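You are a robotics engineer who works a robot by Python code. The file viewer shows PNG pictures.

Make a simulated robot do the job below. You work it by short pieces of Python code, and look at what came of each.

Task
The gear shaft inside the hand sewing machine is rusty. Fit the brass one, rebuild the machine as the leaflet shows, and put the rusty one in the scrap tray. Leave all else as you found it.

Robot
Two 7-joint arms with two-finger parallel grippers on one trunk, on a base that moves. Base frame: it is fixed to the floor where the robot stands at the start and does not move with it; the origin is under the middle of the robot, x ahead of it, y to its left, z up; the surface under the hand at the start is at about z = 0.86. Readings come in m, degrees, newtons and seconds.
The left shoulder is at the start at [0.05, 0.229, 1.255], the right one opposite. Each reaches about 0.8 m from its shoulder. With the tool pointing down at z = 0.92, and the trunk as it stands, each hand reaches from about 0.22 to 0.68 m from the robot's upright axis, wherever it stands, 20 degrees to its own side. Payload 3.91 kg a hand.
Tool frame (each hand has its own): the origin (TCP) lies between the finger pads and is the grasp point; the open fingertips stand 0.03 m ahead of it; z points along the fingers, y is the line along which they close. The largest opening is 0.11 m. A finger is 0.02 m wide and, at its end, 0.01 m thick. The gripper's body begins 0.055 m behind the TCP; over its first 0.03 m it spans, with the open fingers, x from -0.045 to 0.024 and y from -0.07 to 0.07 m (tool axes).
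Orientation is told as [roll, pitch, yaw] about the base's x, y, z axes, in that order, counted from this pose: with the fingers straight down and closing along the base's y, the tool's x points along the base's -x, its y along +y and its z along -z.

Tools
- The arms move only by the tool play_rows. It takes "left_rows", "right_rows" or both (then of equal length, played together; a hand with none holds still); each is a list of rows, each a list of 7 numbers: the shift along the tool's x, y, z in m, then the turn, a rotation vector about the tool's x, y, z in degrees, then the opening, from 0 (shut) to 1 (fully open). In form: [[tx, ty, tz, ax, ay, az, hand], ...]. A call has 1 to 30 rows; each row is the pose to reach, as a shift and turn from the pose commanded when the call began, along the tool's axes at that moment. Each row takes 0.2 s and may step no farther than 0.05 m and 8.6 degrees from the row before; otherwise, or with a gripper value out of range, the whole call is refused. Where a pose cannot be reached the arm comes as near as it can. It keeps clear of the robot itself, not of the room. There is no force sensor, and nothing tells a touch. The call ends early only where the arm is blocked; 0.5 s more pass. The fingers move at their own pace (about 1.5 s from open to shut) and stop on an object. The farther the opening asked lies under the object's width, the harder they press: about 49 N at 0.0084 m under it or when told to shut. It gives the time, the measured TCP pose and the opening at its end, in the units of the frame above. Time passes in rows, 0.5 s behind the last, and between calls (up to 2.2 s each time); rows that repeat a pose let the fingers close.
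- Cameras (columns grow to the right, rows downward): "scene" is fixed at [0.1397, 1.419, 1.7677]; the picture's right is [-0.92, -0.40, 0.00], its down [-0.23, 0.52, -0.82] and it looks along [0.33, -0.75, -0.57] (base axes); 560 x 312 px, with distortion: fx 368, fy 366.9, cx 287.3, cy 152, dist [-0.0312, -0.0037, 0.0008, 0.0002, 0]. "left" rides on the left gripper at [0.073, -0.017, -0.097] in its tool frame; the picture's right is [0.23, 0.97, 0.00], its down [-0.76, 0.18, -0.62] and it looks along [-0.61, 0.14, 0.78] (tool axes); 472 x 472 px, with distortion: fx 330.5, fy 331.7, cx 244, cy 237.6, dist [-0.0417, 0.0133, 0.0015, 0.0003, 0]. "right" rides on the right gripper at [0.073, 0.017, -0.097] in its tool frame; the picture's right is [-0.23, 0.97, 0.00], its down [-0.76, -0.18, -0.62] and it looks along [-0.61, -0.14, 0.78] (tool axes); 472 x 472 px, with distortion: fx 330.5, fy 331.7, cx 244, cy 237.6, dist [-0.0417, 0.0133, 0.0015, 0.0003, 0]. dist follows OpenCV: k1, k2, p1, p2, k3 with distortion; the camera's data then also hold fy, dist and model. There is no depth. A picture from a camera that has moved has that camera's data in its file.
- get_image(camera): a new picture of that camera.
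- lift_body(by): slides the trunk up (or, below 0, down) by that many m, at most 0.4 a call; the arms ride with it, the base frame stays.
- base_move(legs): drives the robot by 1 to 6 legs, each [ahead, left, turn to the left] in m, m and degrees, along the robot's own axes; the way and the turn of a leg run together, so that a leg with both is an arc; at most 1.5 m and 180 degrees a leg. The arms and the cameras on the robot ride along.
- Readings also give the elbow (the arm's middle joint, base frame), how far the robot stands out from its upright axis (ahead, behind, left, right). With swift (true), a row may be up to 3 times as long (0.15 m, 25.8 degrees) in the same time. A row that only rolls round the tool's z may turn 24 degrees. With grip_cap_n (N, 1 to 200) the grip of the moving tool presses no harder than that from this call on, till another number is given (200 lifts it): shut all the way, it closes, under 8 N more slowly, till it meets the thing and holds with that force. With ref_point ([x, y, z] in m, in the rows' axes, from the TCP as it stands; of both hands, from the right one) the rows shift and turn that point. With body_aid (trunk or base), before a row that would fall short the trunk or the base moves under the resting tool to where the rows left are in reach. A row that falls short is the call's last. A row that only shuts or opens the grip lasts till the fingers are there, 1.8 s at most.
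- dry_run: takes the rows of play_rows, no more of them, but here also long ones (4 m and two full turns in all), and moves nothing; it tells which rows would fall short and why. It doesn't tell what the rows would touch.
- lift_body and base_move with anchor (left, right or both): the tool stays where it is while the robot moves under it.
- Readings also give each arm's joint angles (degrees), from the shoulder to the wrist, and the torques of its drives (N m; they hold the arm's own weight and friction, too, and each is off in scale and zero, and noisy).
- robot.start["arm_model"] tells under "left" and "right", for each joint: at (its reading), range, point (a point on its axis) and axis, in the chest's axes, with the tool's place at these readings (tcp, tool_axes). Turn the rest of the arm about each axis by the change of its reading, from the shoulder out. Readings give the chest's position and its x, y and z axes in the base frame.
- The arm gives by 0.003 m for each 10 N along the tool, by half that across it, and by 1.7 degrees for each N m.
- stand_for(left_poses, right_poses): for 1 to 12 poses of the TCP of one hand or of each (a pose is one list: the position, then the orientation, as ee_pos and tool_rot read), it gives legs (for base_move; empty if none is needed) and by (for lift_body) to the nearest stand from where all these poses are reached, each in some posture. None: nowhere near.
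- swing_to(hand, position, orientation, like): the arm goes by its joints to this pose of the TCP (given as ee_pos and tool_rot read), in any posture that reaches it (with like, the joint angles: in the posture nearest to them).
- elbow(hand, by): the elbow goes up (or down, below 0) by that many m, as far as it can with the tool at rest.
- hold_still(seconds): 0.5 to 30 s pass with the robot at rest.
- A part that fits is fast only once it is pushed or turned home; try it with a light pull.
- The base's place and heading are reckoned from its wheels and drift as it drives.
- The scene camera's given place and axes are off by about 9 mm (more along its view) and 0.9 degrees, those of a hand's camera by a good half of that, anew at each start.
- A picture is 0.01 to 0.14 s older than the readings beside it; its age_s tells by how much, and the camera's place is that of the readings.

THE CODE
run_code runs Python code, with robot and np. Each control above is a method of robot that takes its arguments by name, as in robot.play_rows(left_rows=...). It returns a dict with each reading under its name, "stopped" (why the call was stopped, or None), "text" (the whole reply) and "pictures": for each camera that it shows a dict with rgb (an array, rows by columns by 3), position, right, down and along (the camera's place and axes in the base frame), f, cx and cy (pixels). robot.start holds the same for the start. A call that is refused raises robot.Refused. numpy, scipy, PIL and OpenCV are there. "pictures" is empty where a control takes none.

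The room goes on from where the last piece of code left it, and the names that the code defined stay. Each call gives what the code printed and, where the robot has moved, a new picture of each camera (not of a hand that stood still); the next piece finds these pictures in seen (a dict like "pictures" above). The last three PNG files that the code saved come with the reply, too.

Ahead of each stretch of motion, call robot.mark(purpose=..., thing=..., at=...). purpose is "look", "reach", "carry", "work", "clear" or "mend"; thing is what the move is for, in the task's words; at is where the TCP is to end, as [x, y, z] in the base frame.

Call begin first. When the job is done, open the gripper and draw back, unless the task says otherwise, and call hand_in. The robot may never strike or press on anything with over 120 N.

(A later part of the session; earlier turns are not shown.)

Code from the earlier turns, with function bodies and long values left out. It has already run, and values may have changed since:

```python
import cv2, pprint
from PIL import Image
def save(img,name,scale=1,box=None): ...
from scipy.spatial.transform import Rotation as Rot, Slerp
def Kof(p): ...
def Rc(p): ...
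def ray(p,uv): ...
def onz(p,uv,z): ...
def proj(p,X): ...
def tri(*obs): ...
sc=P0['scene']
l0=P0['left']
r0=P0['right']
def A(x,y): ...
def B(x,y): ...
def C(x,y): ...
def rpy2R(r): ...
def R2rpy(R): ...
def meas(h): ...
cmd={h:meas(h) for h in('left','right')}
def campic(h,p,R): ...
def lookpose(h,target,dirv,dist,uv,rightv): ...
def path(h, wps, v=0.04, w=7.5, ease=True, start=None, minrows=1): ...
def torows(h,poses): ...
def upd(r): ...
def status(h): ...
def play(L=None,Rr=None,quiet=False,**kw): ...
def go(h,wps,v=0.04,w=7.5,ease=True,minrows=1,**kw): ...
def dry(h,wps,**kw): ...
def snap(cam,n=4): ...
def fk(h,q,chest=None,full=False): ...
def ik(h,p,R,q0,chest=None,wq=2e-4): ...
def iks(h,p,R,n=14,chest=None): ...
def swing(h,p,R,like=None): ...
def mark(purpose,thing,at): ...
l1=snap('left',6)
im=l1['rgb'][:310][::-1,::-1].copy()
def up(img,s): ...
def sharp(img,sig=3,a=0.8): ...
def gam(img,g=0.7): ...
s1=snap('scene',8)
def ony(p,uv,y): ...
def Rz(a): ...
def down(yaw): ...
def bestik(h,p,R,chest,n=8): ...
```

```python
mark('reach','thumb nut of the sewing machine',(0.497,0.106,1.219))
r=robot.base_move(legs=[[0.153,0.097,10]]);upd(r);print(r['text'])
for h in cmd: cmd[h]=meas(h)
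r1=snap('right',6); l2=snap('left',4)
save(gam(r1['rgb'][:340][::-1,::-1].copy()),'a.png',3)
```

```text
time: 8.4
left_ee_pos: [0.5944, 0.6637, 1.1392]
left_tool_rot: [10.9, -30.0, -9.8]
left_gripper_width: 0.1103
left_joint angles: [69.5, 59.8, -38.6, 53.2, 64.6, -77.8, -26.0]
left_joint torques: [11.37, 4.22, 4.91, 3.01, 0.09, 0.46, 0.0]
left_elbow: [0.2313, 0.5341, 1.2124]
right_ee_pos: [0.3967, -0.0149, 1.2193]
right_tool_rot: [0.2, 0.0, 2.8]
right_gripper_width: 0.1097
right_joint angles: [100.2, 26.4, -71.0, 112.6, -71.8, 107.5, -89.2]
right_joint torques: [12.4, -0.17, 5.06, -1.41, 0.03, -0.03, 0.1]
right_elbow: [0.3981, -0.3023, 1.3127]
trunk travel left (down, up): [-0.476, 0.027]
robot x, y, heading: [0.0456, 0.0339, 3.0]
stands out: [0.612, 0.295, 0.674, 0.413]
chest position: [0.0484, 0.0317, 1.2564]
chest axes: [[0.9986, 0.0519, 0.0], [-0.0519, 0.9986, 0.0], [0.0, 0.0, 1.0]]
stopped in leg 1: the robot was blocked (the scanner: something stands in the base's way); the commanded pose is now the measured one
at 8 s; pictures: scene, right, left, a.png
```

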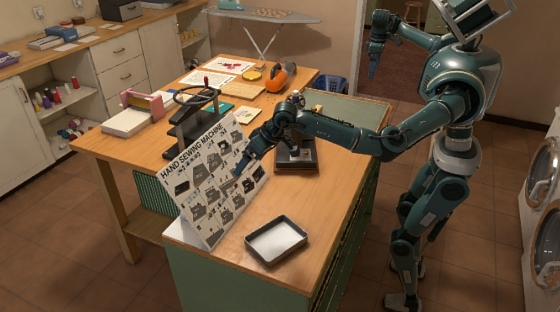

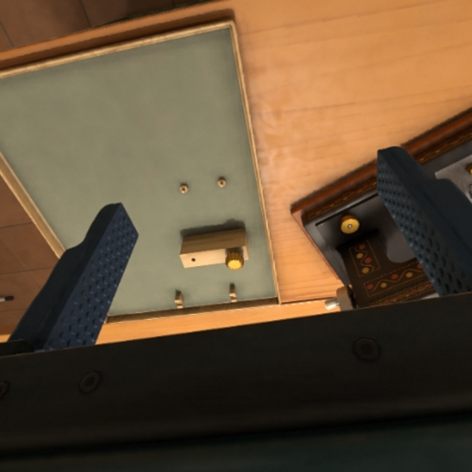

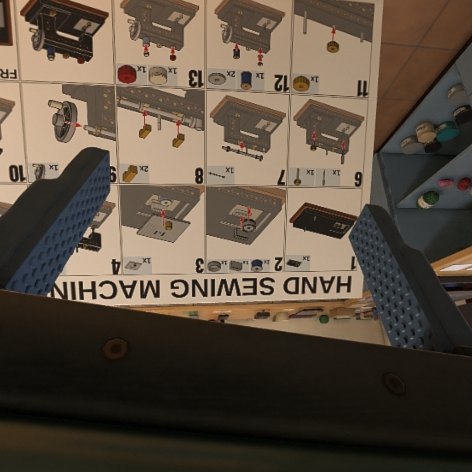

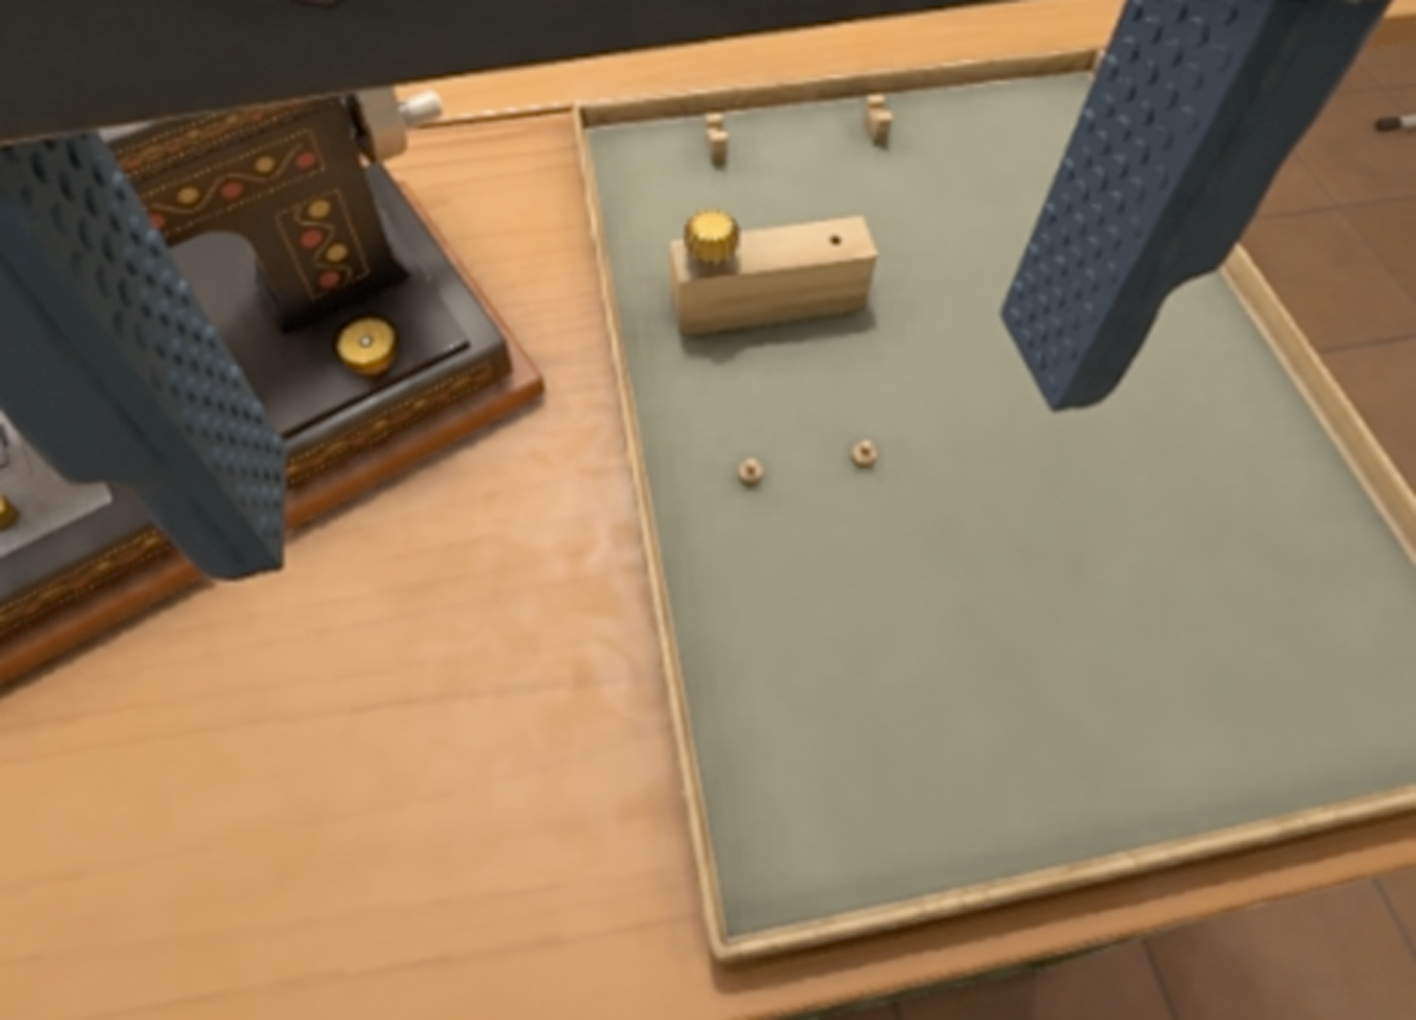

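```python
ch=(np.array([0.042,0.114,1.2564]),Rz(35))
for h,p,yaw in [('right',(0.656,0.205,1.09),22),('right',(0.656,0.205,1.09),112),('right',(0.656,0.205,1.09),-68),('right',(0.63,0.24,1.07),112),('right',(0.785,-0.16,0.93),90),('right',(0.785,-0.16,0.93),-90),('right',(0.675,-0.08,0.95),0),('right',(0.675,0.12,1.2),22),('right',(0.5,-0.2,0.9),90)]:
    print(h,p,yaw,bestik(h,p,down(yaw),ch,5))
mark('reach','thumb nut of the sewing machine',(0.37,0.26,1.219))
r=robot.base_move(legs=[[0.0,0.08,0],[0,0,32]]);upd(r);print(r['text'])
for h in cmd: cmd[h]=meas(h)
r2=snap('right',6)
def show(p,name='a.png',s=3,box=(0,0,472,340),g=0.7,flip=True):
    im=p['rgb'][box[1]:box[3],box[0]:box[2]]
    im=up(gam(im,g),s)
    Image.fromarray(im[::-1,::-1].copy() if flip else im).save(name)
show(r2)
```

```text
right (0.656, 0.205, 1.09) 22 (20, array([  89.,   42.,  -84.,   75.,  -92.,   95., -134.]))
right (0.656, 0.205, 1.09) 112 (30, array([ 102.,   41., -106.,   75.,  -79.,   85.,  135.]))
right (0.656, 0.205, 1.09) -68 (20, array([ 88.,  42., -83.,  75., -93.,  95., -44.]))
right (0.63, 0.24, 1.07) 112 (32, array([ 102.,   37., -109.,   76.,  -78.,   81.,  140.]))
right (0.785, -0.16, 0.93) 90 (30, array([ 75.,  60., -99.,  32., -74.,  72.,  94.]))
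right (0.785, -0.16, 0.93) -90 (30, array([ 69.,  60., -84.,  32., -84.,  75., -85.]))
right (0.675, -0.08, 0.95) 0 (33, array([  73.,   80.,  -92.,   85.,  -91.,   72., -139.]))
right (0.675, 0.12, 1.2) 22 (6, array([  99.,   51.,  -79.,   75.,  -89.,  109., -142.]))
right (0.5, -0.2, 0.9) 90 (30, array([ 33., 109., -84., 114., -95.,  39., 134.]))
time: 11.5
left_ee_pos: [0.1842, 0.9355, 1.1398]
left_tool_rot: [11.1, -30.0, 21.5]
left_gripper_width: 0.1103
left_joint angles: [69.5, 59.8, -38.6, 53.2, 64.7, -77.8, -26.0]
left_joint torques: [11.97, 4.18, 4.65, 2.75, -0.03, 0.42, 0.09]
left_elbow: [-0.0564, 0.6343, 1.2122]
right_ee_pos: [0.3671, 0.2522, 1.2199]
right_tool_rot: [0.2, 0.0, 34.1]
right_gripper_width: 0.1097
right_joint angles: [100.2, 26.3, -71.0, 112.6, -71.8, 107.5, -89.2]
right_joint torques: [11.95, 0.3, 5.08, -0.83, 0.01, -0.12, 0.12]
right_elbow: [0.5149, 0.0072, 1.315]
trunk travel left (down, up): [-0.476, 0.027]
robot x, y, heading: [0.043, 0.1131, 34.4]
stands out: [0.612, 0.295, 0.673, 0.414]
chest position: [0.0429, 0.1104, 1.2553]
chest axes: [[0.8269, 0.5624, -0.0001], [-0.5624, 0.8269, 0.0003], [0.0003, -0.0002, 1.0]]
at 11 s; pictures: scene, right, left, a.png
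```

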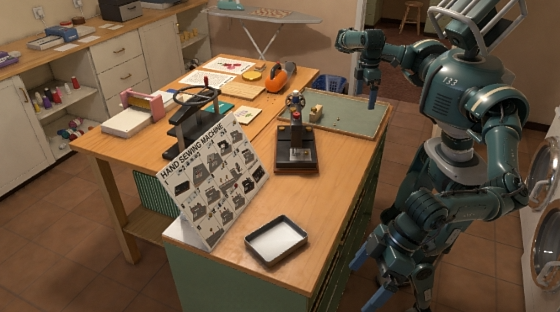

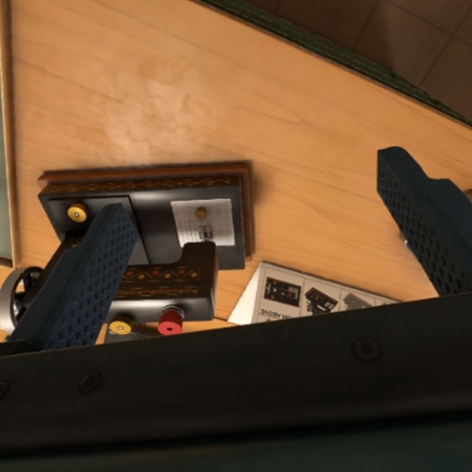

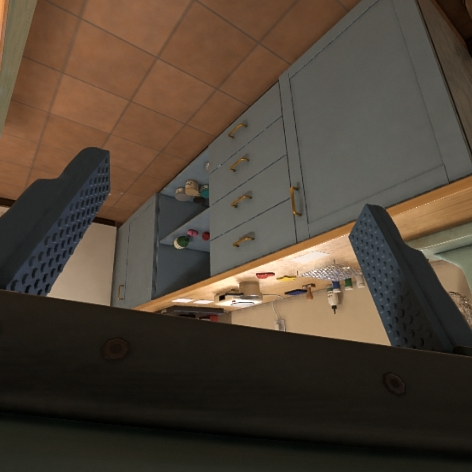

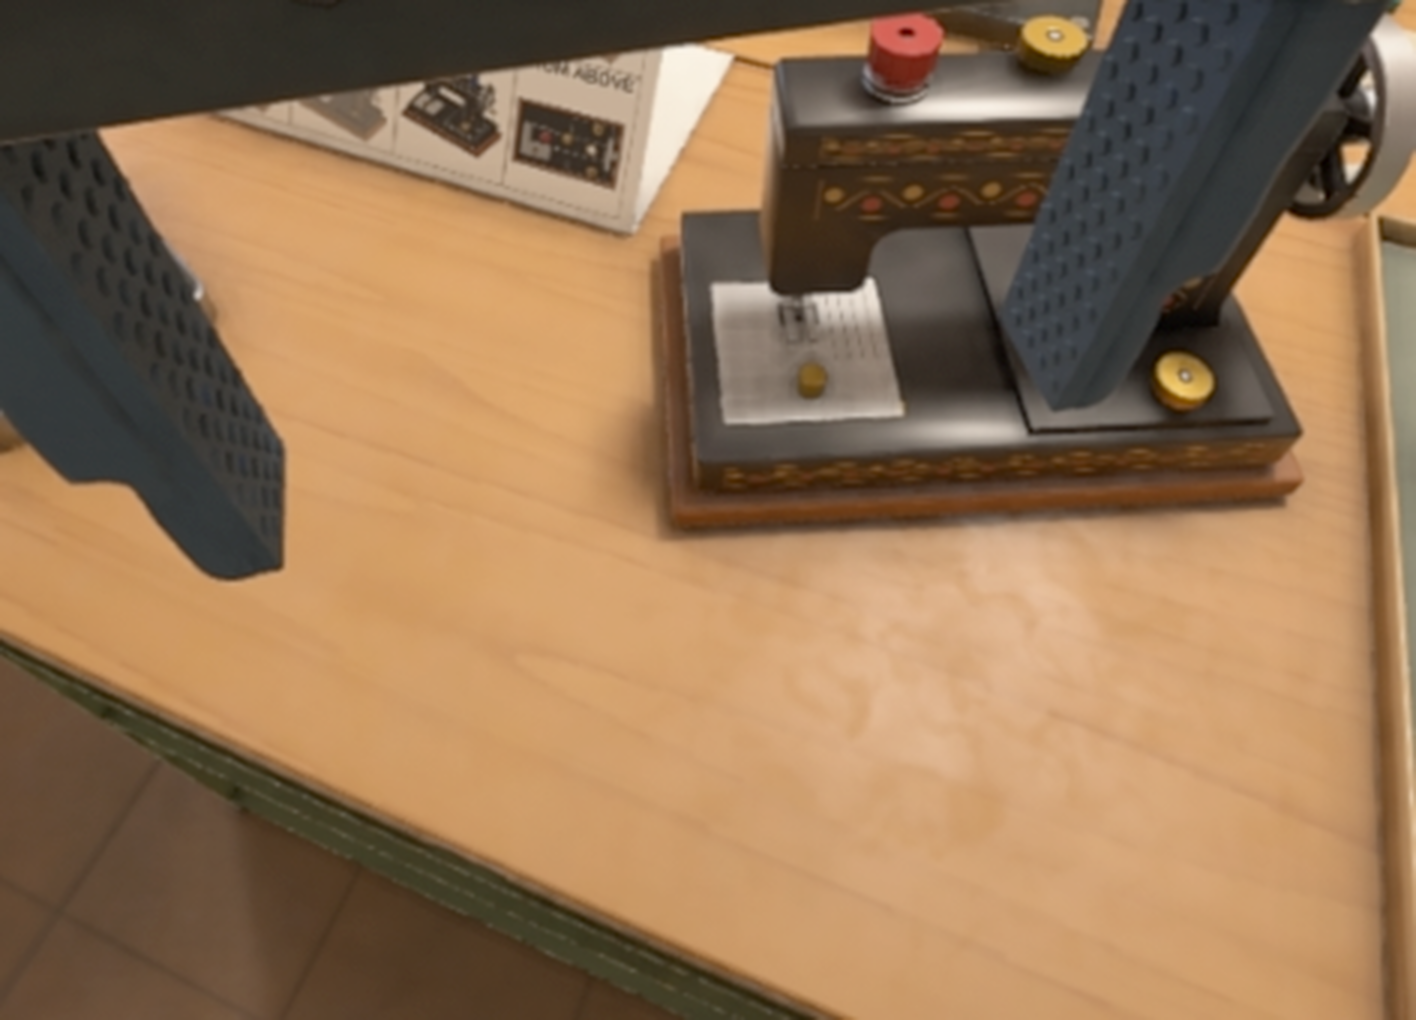

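```python
def Fp(x,y,s=3,box=(0,0,472,340)):  # flipped, scaled view -> pixel
    return (box[2]-(x+.5)/s-.5, box[3]-(y+.5)/s-.5)
print('red',tri((r2,Fp(906,33)),(l0,B(506,473))))
print('nut',tri((r2,Fp(1054,37)),(l0,B(402,491))))
print('nut2',tri((r2,Fp(1184,376)),(r1,Fp(365,341)),(r0,C(847,328))))
a,b=onz(r2,Fp(675,528),.86),onz(r2,Fp(1283,499),.86);print(a,b,np.degrees(np.arctan2(*(a-b)[[1,0]]))-90)
e=np.radians(24)
for yaw in (0,10):
    dv=Rz(yaw)@[np.cos(e),0,-np.sin(e)]
    pO,RO=lookpose('left',(0.65,0.18,1.05),dv,0.26,(236,130),Rz(yaw)@[0,-1,0]); print(pO,R2rpy(RO),RO[:,2])
    for m,q,el in iks('left',pO,RO,14): print(round(m),np.round(q),el)
```

```text
red (array([0.6252, 0.2578, 1.0868]), array([0.0012, 0.0012]))
nut (array([0.6726, 0.202 , 1.0674]), array([0.0014, 0.0014]))
nut2 (array([0.6301, 0.0978, 0.9341]), array([0.002 , 0.0011, 0.0016]))
[0.5035 0.3086 0.86  ] [0.6293 0.02   0.86  ] 23.542650358014285
[0.5053 0.1774 1.0757] [-74.3973  77.1023 104.0417] [ 0.998  -0.0207 -0.06  ]
21 [  39.   -2.  -79.  100.  -35.  -57. -124.] [0.1374 0.4135 1.0186]
20 [ 35.  -3. -76. 100. 144.  54.  52.] [0.1269 0.401  1.0068]
15 [ 22.  -8. -64. 100. 142.  45.  36.] [0.0899 0.3456 0.9758]
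17 [  27.   -6.  -69.  100.  -37.  -49. -138.] [0.1038 0.3689 0.9855]
22 [  55.   -1.  -92.  100.  -29.  -65. -109.] [0.1789 0.4488 1.0766]
21 [  41.   -2.  -81.  100.  -34.  -58. -122.] [0.1423 0.4187 1.0244]
18 [  30.   -5.  -71.  100.  -37.  -51. -134.] [0.1123 0.3815 0.9926]
21 [  60.   -2.  -97.  100.  -27.  -68. -103.] [0.1923 0.4552 1.0997]
9 [  11.  -14.  -56.  100.  -37.  -38. -158.] [0.0638 0.2925 0.9664]
3 [  3. -20. -50. 100. 147.  32.   6.] [0.0459 0.244  0.9702]
19 [  71.   -4. -106.  100.  -21.  -73.  -92.] [0.217  0.4582 1.1499]
18 [  28.   -5.  -70.  100.  -37.  -50. -136.] [0.107  0.3738 0.9881]
[0.508  0.1523 1.0757] [-74.3973  77.1023 114.0417] [ 0.9864  0.153  -0.06  ]
3 [ 11. -20. -62.  92. 123.  47.  38.] [0.0781 0.2631 0.9774]
10 [  30.  -13.  -76.   92.  -47.  -63. -127.] [0.1322 0.3409 1.0002]
9 [ 26. -14. -73.  92. 131.  60.  50.] [0.1212 0.3274 0.9926]
7 [ 19. -16. -68.  92. 127.  54.  44.] [0.1    0.2985 0.982 ]
3 [ 11. -20. -62.  92. 123.  47.  38.] [0.0781 0.2631 0.9774]
8 [  22.  -15.  -70.   92.  -52.  -57. -134.] [0.1079 0.3097 0.9853]
12 [  55.  -11.  -96.   92.  -30.  -79. -106.] [0.2028 0.3998 1.0818]
10 [  32.  -13.  -77.   92.  -46.  -65. -126.] [0.1374 0.3468 1.0043]
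6 [  18.  -17.  -67.   92.  -54.  -54. -136.] [0.0977 0.295  0.9812]
12 [  55.  -11.  -95.   92.  -30.  -79. -107.] [0.2022 0.3995 1.0807]
3 [  11.  -20.  -62.   92.  -57.  -47. -142.] [0.0781 0.2631 0.9774]
3 [ 11. -20. -62.  92. 123.  47.  38.] [0.078  0.2631 0.9774]
10 [  65.  -13. -103.   92.  -22.  -83.  -97.] [0.2255 0.4062 1.1233]
5 [  16.  -18.  -65.   92.  -55.  -51. -138.] [0.0904 0.2836 0.9791]
at 11 s; pictures: none, as the robot has not moved
```

```python
mark('reach','thumb nut',(0.585,0.165,1.18))
go('right',[((0.585,0.165,1.18),down(18),1)])
r3=snap('right',6); show(r3,'a.png')
dv=Rz(-5)@[np.cos(e),0,-np.sin(e)]
pO,RO=lookpose('left',(0.655,0.18,1.05),dv,0.27,(236,130),Rz(-5)@[0,-1,0]);print(pO)
```

```text
right pos [0.5835 0.1642 1.18  ] rot [0.1, -0.3, 17.9] w 0.1097 err mm [-1.5 -0.8  0. ] deg [ 0.19 -0.25 -0.1 ] 
  q [102.6, 50.4, -86.5, 94.7, -80.9, 102.4, -118.2] tq [13.55, -1.24, 5.88, -0.21, -0.06, -0.1, 0.15] t 13.5
[0.5015 0.1908 1.0798]
at 13 s; pictures: scene, right, a.png
```

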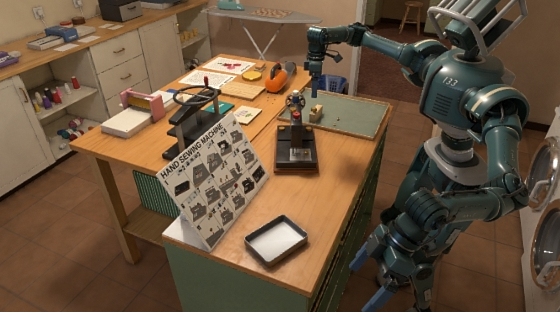

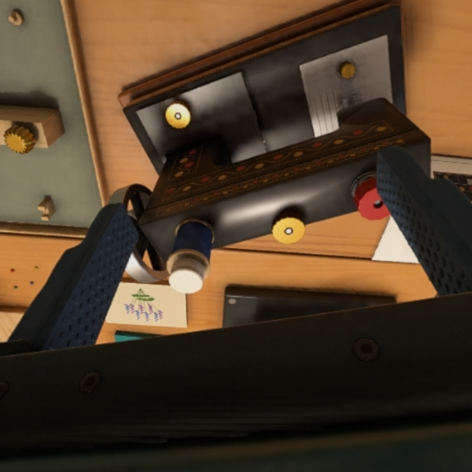

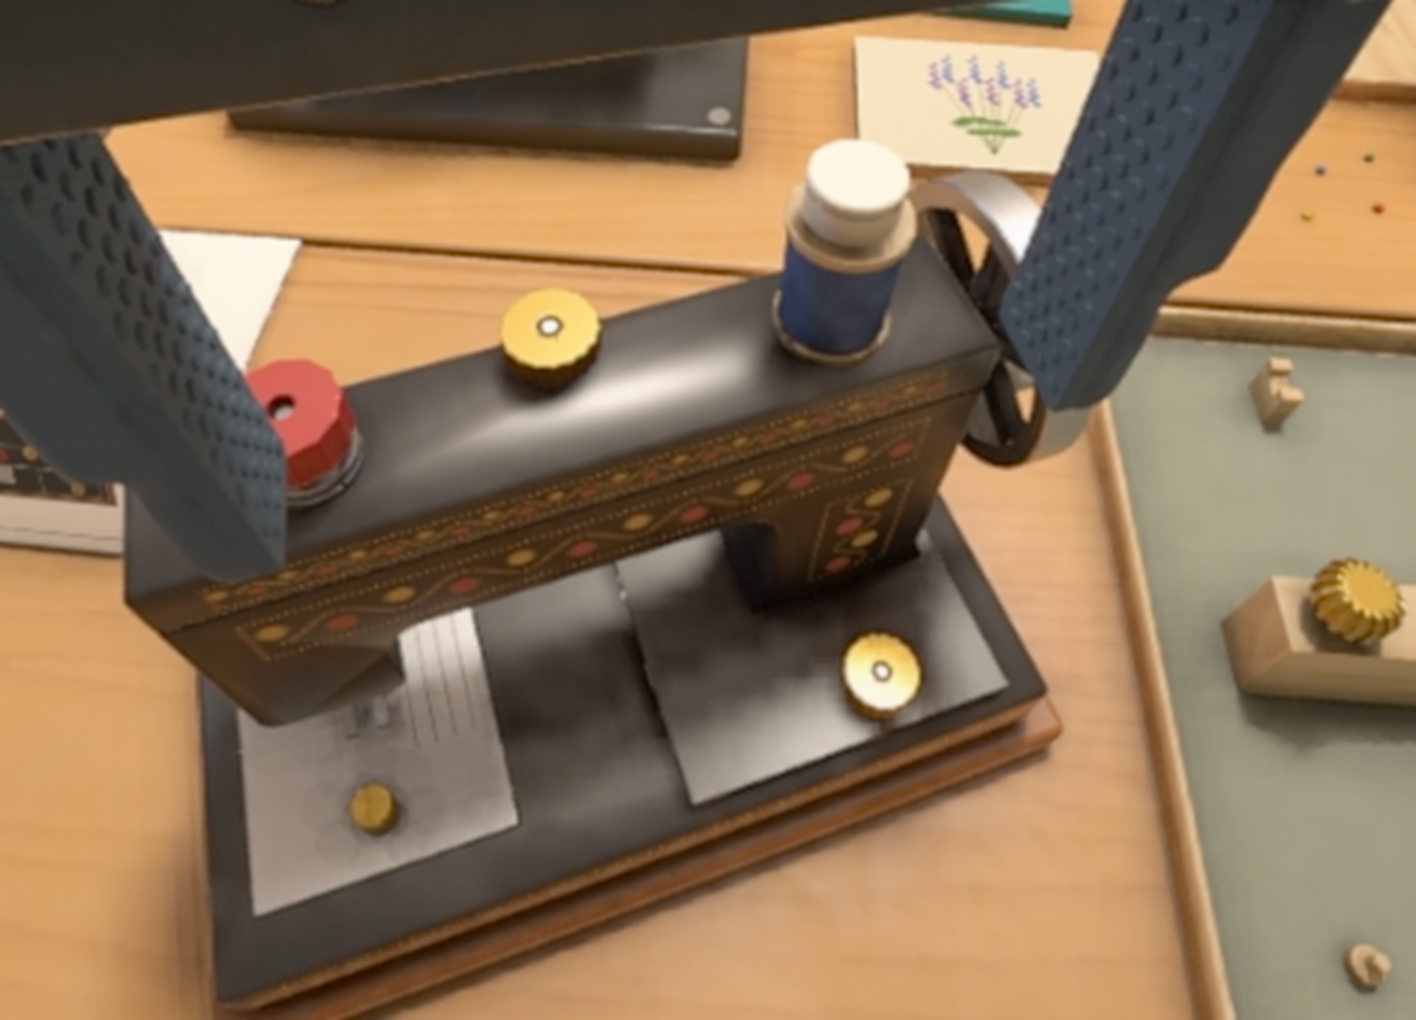

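```python
print(tri((r2,Fp(1054,37)),(r3,Fp(549,327))))
mark('reach','thumb nut',(0.655,0.222,1.165))
go('right',[((0.655,0.222,1.165),down(-60),1)])
r4=snap('right',6); show(r4,'a.png')
mark('look','sewing machine',pO)
swing('left',pO,RO,[41,3,-81,100,-34,-55,-122])
l3=snap('left',6); show(l3,'b.png',flip=False)
```

```text
(array([0.6622, 0.2045, 1.074 ]), array([0.0009, 0.0009]))
right pos [0.6543 0.2217 1.1631] rot [-0.3, -0.1, -59.9] w 0.1097 err mm [-0.7 -0.3 -1.9] deg [-0.24  0.21  0.1 ] 
  q [101.2, 35.9, -90.9, 68.1, -83.6, 98.9, -53.2] tq [15.71, -0.94, 5.04, -0.1, -0.05, -0.12, 0.17] t 16.2
STOPPED time: 18.7
left_ee_pos: [0.5348, 0.3145, 1.0675]
left_tool_rot: [-29.4, 80.4, 161.3]
left_gripper_width: 0.1029
left_joint angles: [63.8, 9.5, -92.3, 98.6, -18.5, -66.6, -96.0]
left_joint torques: [11.36, -3.08, 6.74, 2.93, -0.77, 0.08, 0.05]
left_elbow: [0.1652, 0.5128, 1.1196]
right_ee_pos: [0.6556, 0.2295, 1.1633]
right_tool_rot: [-0.3, -0.4, -59.4]
right_gripper_width: 0.1097
right_joint angles: [101.4, 35.9, -90.8, 67.9, -83.6, 99.0, -53.7]
right_joint torques: [16.2, 1.09, 5.26, -0.78, -0.01, 0.25, 0.07]
right_elbow: [0.5225, -0.0398, 1.305]
trunk travel left (down, up): [-0.475, 0.028]
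robot x, y, heading: [0.05, 0.1114, 34.5]
stands out: [0.642, 0.295, 0.31, 0.452]
chest position: [0.0438, 0.1176, 1.2542]
chest axes: [[0.8247, 0.5656, -0.0039], [-0.5656, 0.8247, -0.0039], [0.001, 0.0054, 1.0]]
stopped (left hand): the arm was blocked; the commanded pose is now the measured one
left pos [0.5348 0.3145 1.0675] rot [-29.4, 80.4, 161.3] w 0.1029 err mm [0. 0. 0.] deg [0. 0. 0.] 
  q [63.8, 9.5, -92.3, 98.6, -18.5, -66.6, -96.0] tq [11.36, -3.08, 6.74, 2.93, -0.77, 0.08, 0.05] t 18.7
at 19 s; pictures: scene, right, left, a.png, b.png
```

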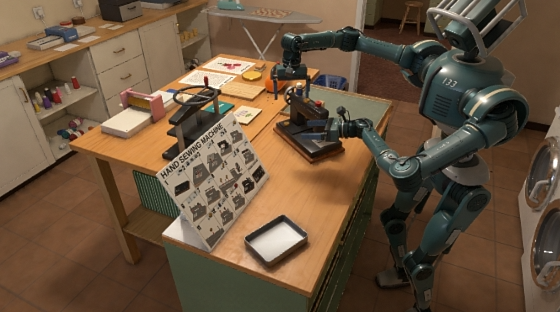

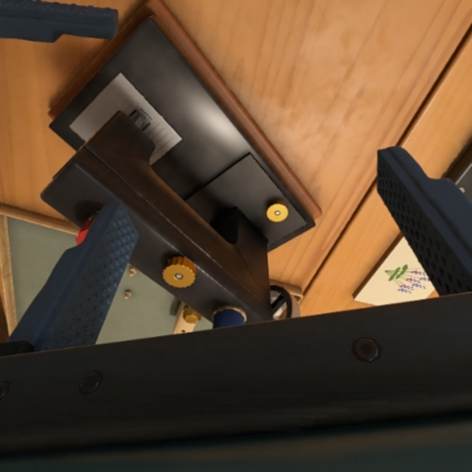

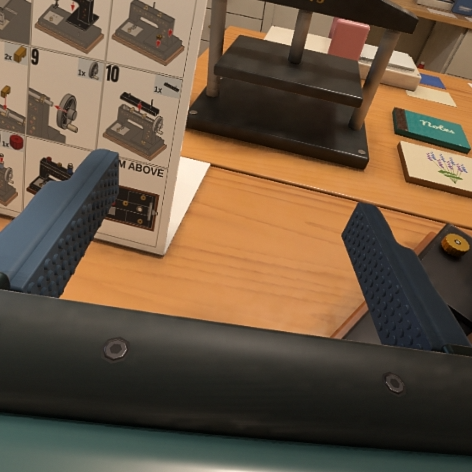

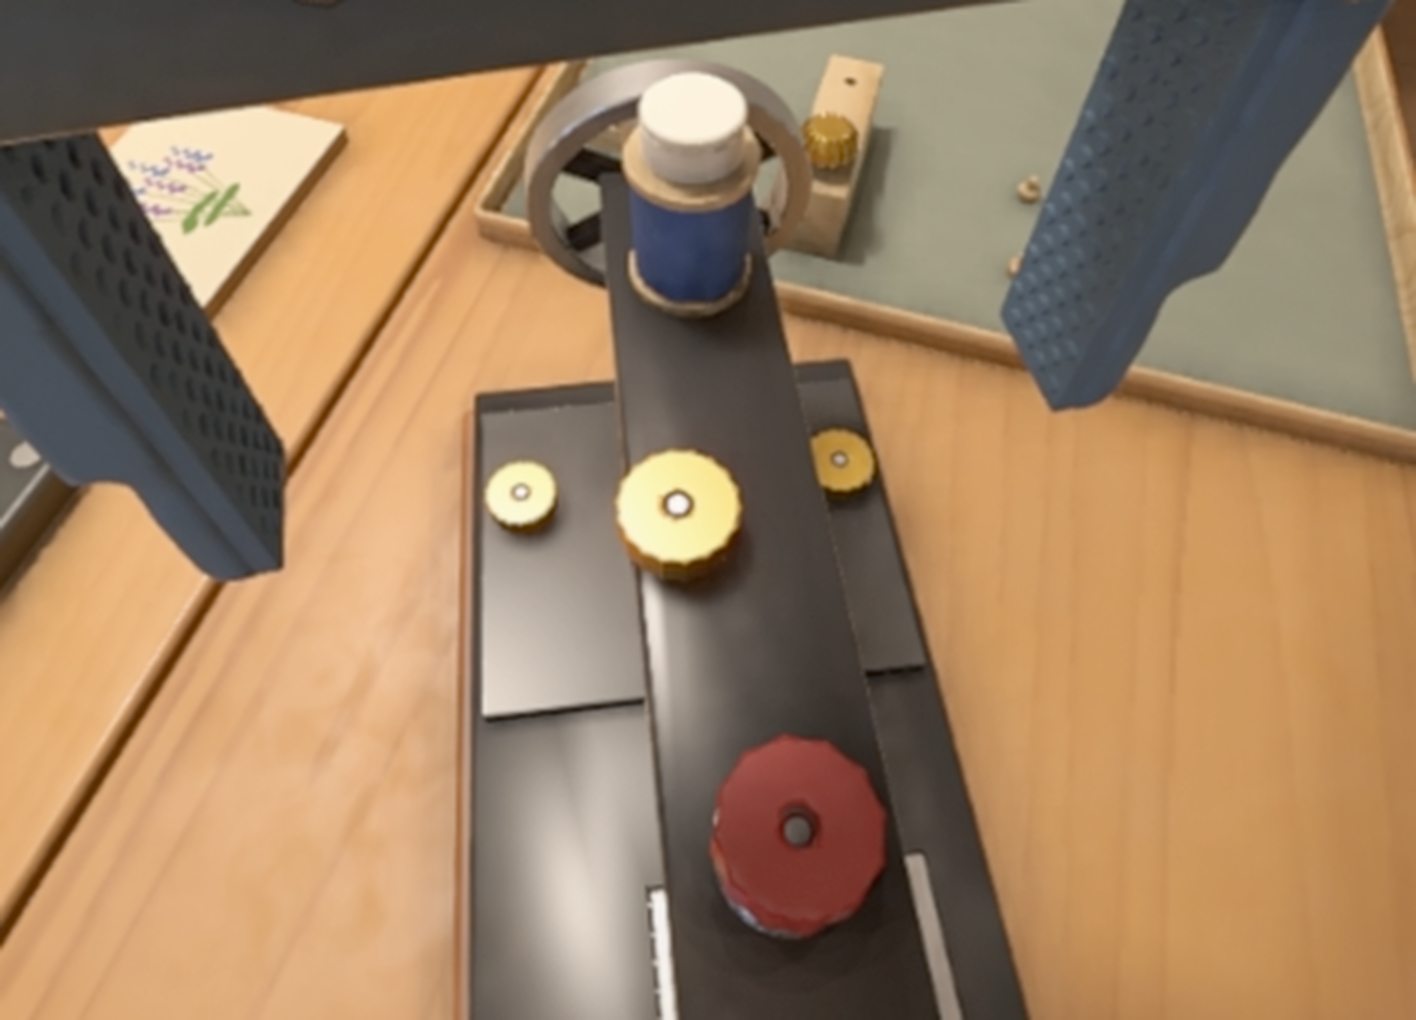

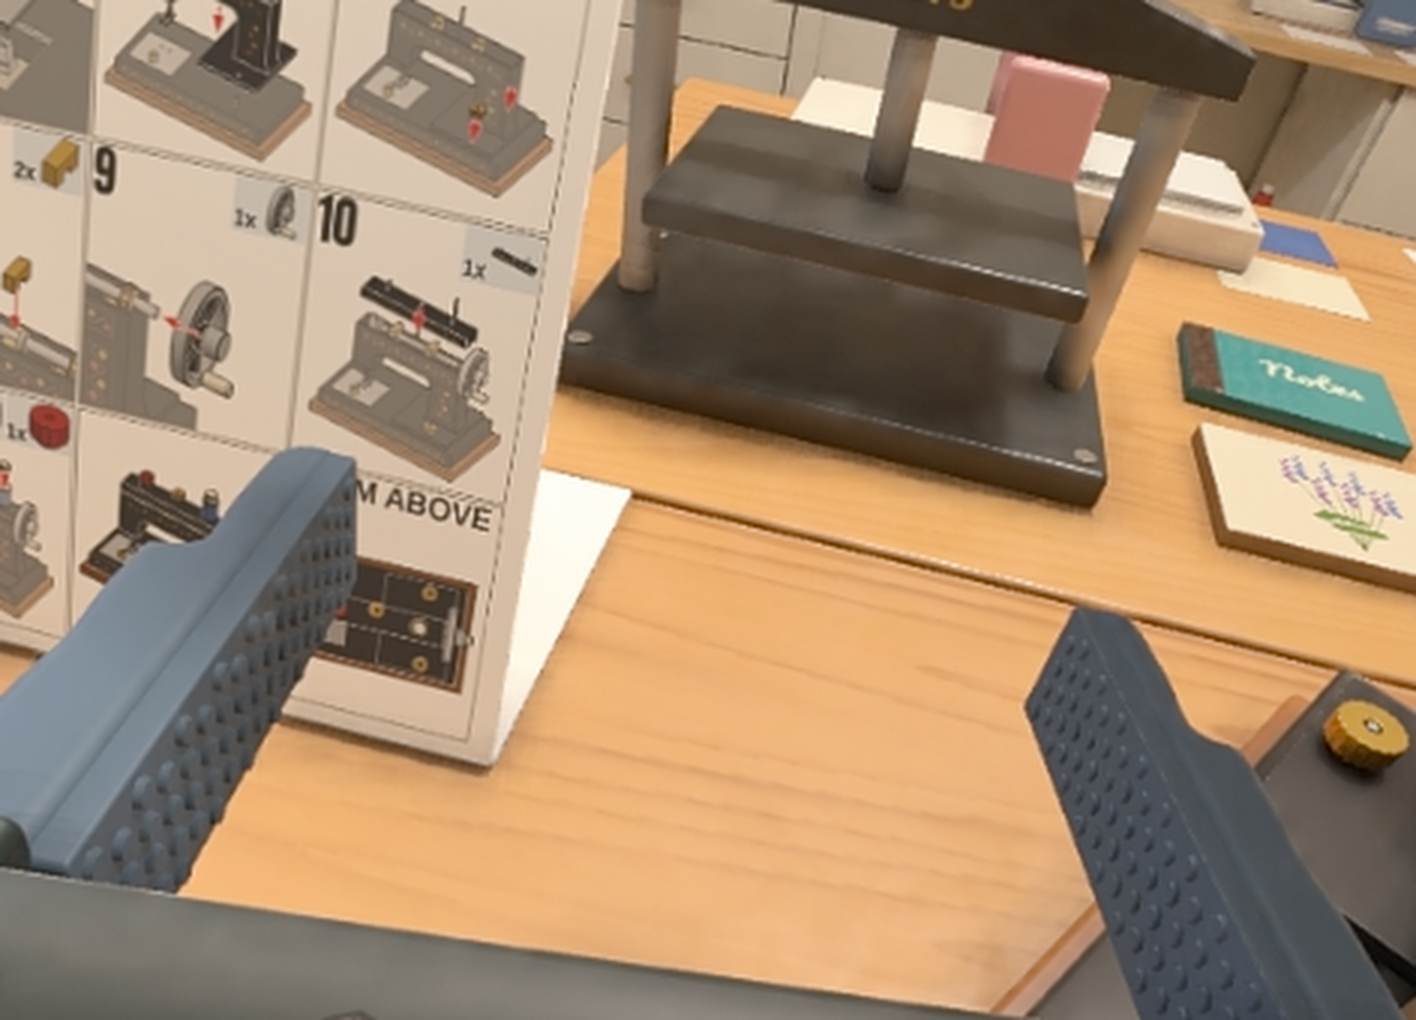

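```python
cmd['right']=meas('right')
r5=snap('right',6); show(r5,'a.png')
s2=snap('scene',8); save(gam(s2['rgb']),'b.png',7,(240,60,400,190))
r=robot.get_image(camera='right'); print(r['text'])
```

```text
taken
at 19 s; pictures: a.png, b.png
```

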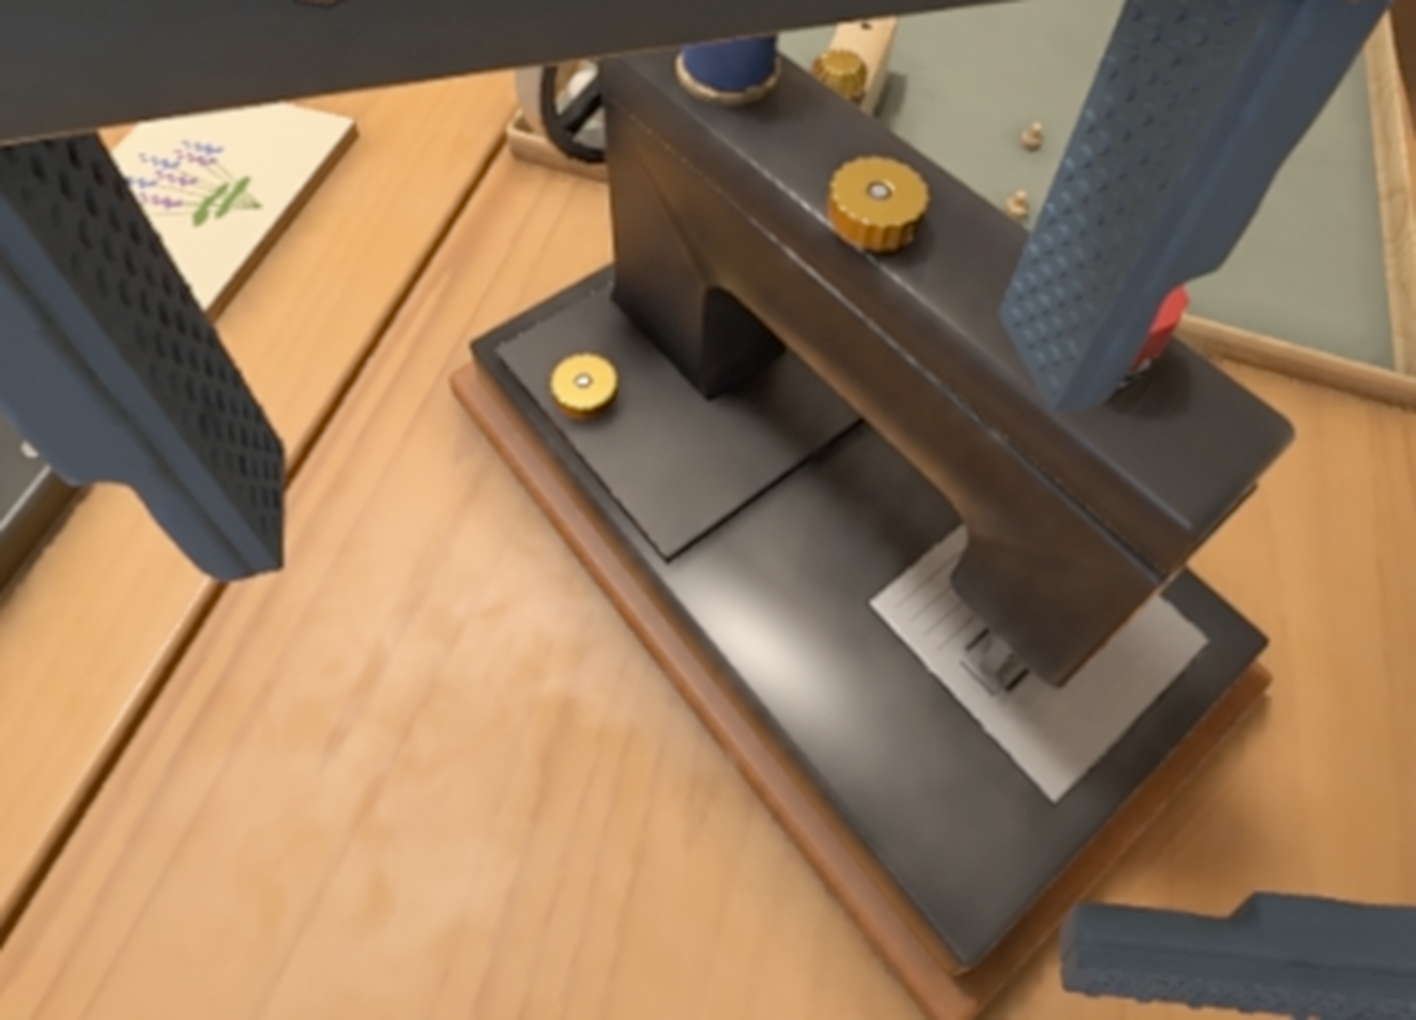

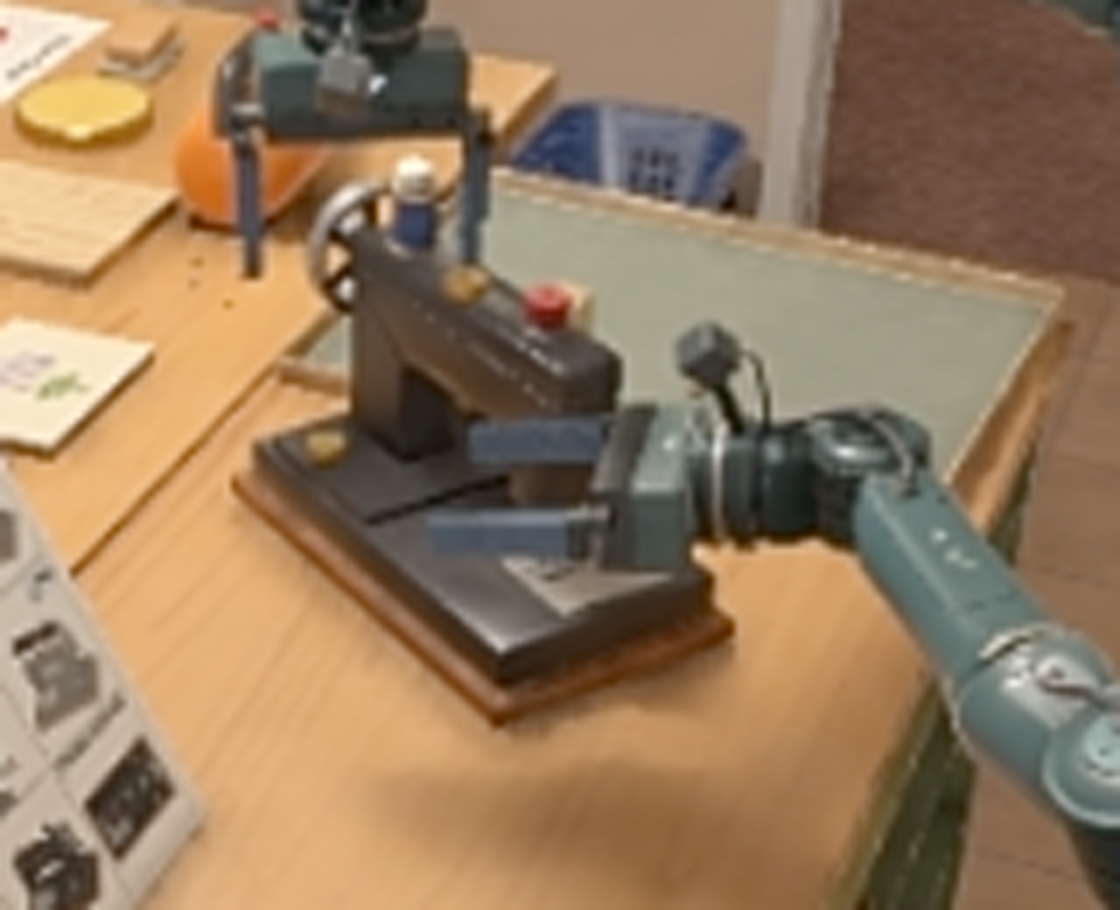

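```python
print('old')
for n,o in dict(nut=[(r2,Fp(1054,37)),(r3,Fp(549,327)),(r4,Fp(678,504))],fnut=[(r2,Fp(1184,376)),(r3,Fp(882,671)),(r4,Fp(839,459))],red=[(r2,Fp(906,33)),(r3,Fp(283,407)),(r4,Fp(799,824))],
   cap=[(r3,Fp(857,173)),(r4,Fp(693,107))],bedWF=[(r2,Fp(1300,434)),(r3,Fp(1046,689)),(r4,Fp(851,361))],bedNF=[(r2,Fp(697,461)),(r3,Fp(217,1000))],plWF=[(r2,Fp(1303,481)),(r3,Fp(1062,730))],
   gear=[(r3,Fp(1365,593)),(r4,Fp(830,128)),(r5,Fp(840,62))],peg=[(r4,Fp(1033,182)),(r5,Fp(1037,128))]).items(): print(n,*tri(*o))
for n,p,uv,z in [('bnut old',r4,(520,492),.934),('bedWB old',r4,(476,395),.903),('bedNB old',r2,(682,213),.903),('bnut',r5,(583,380),.934),('nut',r5,(879,190),1.074),('bedWB',r5,(471,346),.903),('bedNB',r5,(964,965),.903),('bedNF',r5,(1268,640),.903)]: print(n,onz(p,Fp(*uv),z))
```

```text
old
nut [0.6616 0.2038 1.0752] [0.0013 0.0013 0.0016]
fnut [0.6306 0.0968 0.9314] [0.0007 0.001  0.0016]
red [0.6245 0.2583 1.0874] [0.0009 0.0011 0.0014]
cap [0.6806 0.131  1.1186] [0.0005 0.0005]
bedWF [0.6357 0.0329 0.9081] [0.0011 0.0006 0.0012]
bedNF [0.5166 0.3025 0.9102] [0.0005 0.0005]
plWF [0.631  0.0185 0.8773] [0.0003 0.0003]
gear [ 0.6686 -0.0674  0.9635] [0.0109 0.0105 0.0183]
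peg [0.6235 0.2269 1.2021] [0.001 0.001]
bnut old [0.7413 0.1449 0.934 ]
bedWB old [0.7879 0.0931 0.903 ]
bedNB old [0.6694 0.3685 0.903 ]
bnut [0.7389 0.0971 0.934 ]
nut [0.6408 0.1033 1.074 ]
bedWB [0.8034 0.0757 0.903 ]
bedNB [0.5602 0.2456 0.903 ]
bedNF [0.4655 0.1108 0.903 ]
at 19 s; pictures: none, as the robot has not moved
```

```python
for n,a,b,z in [('matcorner',(480,213),(510,123),.875),('gear',(830,128),(840,62),.935),('peg',(1033,182),(1037,128),.875),('card',(345,128),(355,122),.87)]:
    print(n,onz(r4,Fp(*a),z),onz(r5,Fp(*b),z))
a=up(gam(s1['rgb'][75:150,265:405]),8); b=up(gam(s2['rgb'][75:150,265:405]),8)
Image.fromarray(np.vstack([a,b])).save('a.png')
def ortho(p,x0,x1,y0,y1,z,res=0.001,R=np.eye(3),o=np.zeros(3)):
    # top view: picture up = +x, picture left = +y
    xs=np.arange(x1,x0,-res);ys=np.arange(y1,y0,-res);X,Y=np.meshgrid(xs,ys,indexing='ij')
    W=np.c_[X.ravel(),Y.ravel(),np.full(X.size,z)]@R.T+o
    return warp(p,W,X.shape)
def fproj(p,W):
    Y=(W-p['position'])@Rc(p);z=np.maximum(Y[:,2],1e-3);x=Y[:,0]/z;y=Y[:,1]/z;r2_=np.minimum(x*x+y*y,2);k1,k2,p1,p2,_=p['dist'];f=1+k1*r2_+k2*r2_**2
    return np.c_[(x*f+2*p1*x*y+p2*(r2_+2*x*x))*p['f']+p['cx'],(y*f+p1*(r2_+2*y*y)+2*p2*x*y)*p['fy']+p['cy']]
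def warp(p,W,shape):
    uv=fproj(p,W).astype(np.float32); return cv2.remap(p['rgb'],uv[:,0].reshape(shape),uv[:,1].reshape(shape),cv2.INTER_CUBIC)
Image.fromarray(gam(np.vstack([ortho(s1,0.28,0.92,-0.52,0.45,.872),ortho(s2,0.28,0.92,-0.52,0.45,.872)]))).save('b.png')
```

```text
matcorner [ 0.8465 -0.0309  0.875 ] [ 0.8644 -0.0974  0.875 ]
gear [ 0.6723 -0.0844  0.935 ] [ 0.6824 -0.1332  0.935 ]
peg [ 0.5615 -0.1436  0.875 ] [ 0.5676 -0.1881  0.875 ]
card [ 0.9551 -0.0755  0.87  ] [ 0.9563 -0.0755  0.87  ]
at 19 s; pictures: a.png, b.png
```

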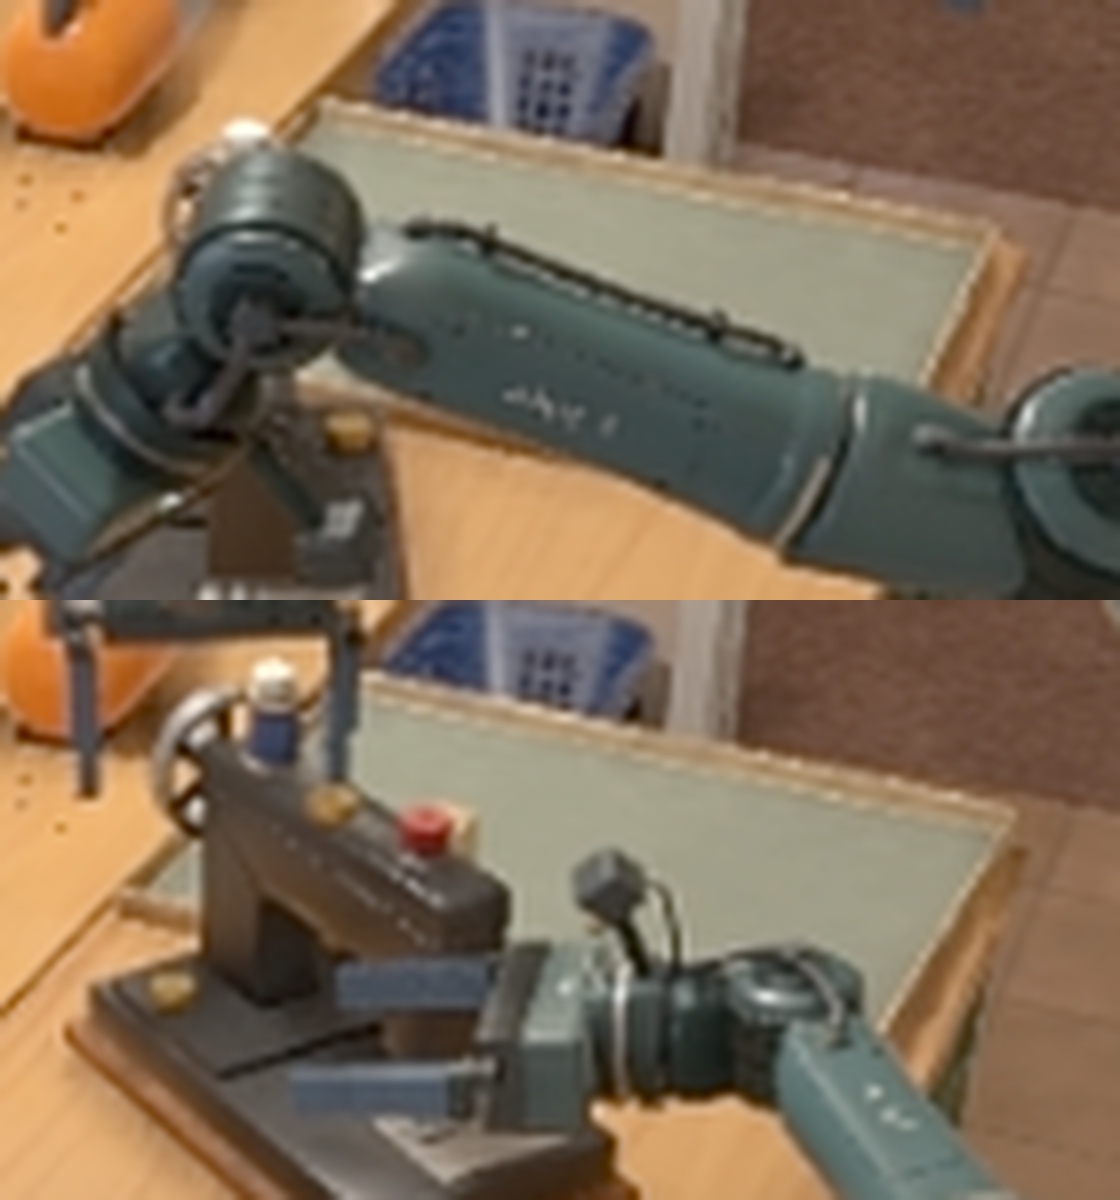

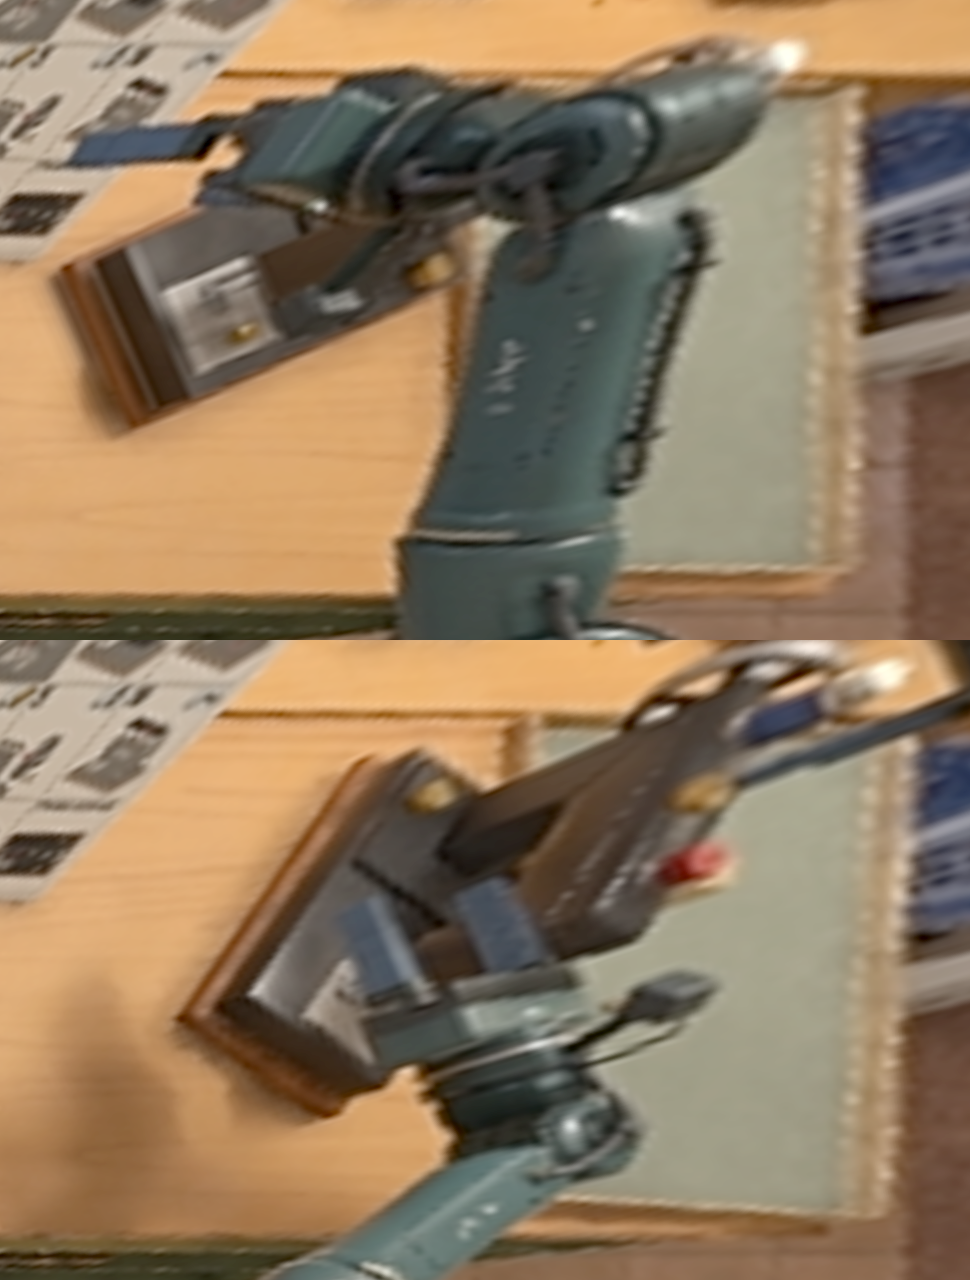

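```python
cmd['left']=meas('left')
pLb=np.array([0.41,0.29,1.09]); pg=np.array([0.6096,0.111,1.135])
dry('left',[(pLb,RO,1)]); dry('right',[(pg,down(-35),0.8),(pg-[0,0,0.095],None,0.8),((0.639,0.2265,1.04),down(-66),0.8)])
mark('mend','sewing machine',pg)
play(L=path('left',[((0.46,0.32,1.08),None,1),(pLb,RO,1)],v=0.03),Rr=path('right',[(pg,down(-35),0.8)],v=0.03))
r6=snap('right',6); show(r6,'a.png'); l4=snap('left',6); show(l4,'b.png',flip=False)
```

```text
5 every row is in reach
12 every row is in reach
left pos [0.409  0.2866 1.0901] rot [-73.8, 77.4, 100.0] w 0.1099 err mm [-1.  -3.4  0.1] deg [-0.32  0.08  0.38] 
  q [65.5, 27.5, -101.5, 127.4, -29.3, -62.8, -99.4] tq [9.05, -0.87, 5.95, 2.66, -0.78, -0.06, 0.04] t 20.8
right pos [0.6059 0.1048 1.1354] rot [0.2, 0.2, -35.1] w 0.0884 err mm [-3.7 -6.2  0.4] deg [ 0.28  0.05 -0.1 ] 
  q [99.1, 61.5, -89.1, 98.8, -84.1, 97.9, -72.7] tq [11.87, -2.12, 5.81, -0.26, 0.04, -0.01, 0.15] t 20.8
at 21 s; pictures: scene, right, left, a.png, b.png
```

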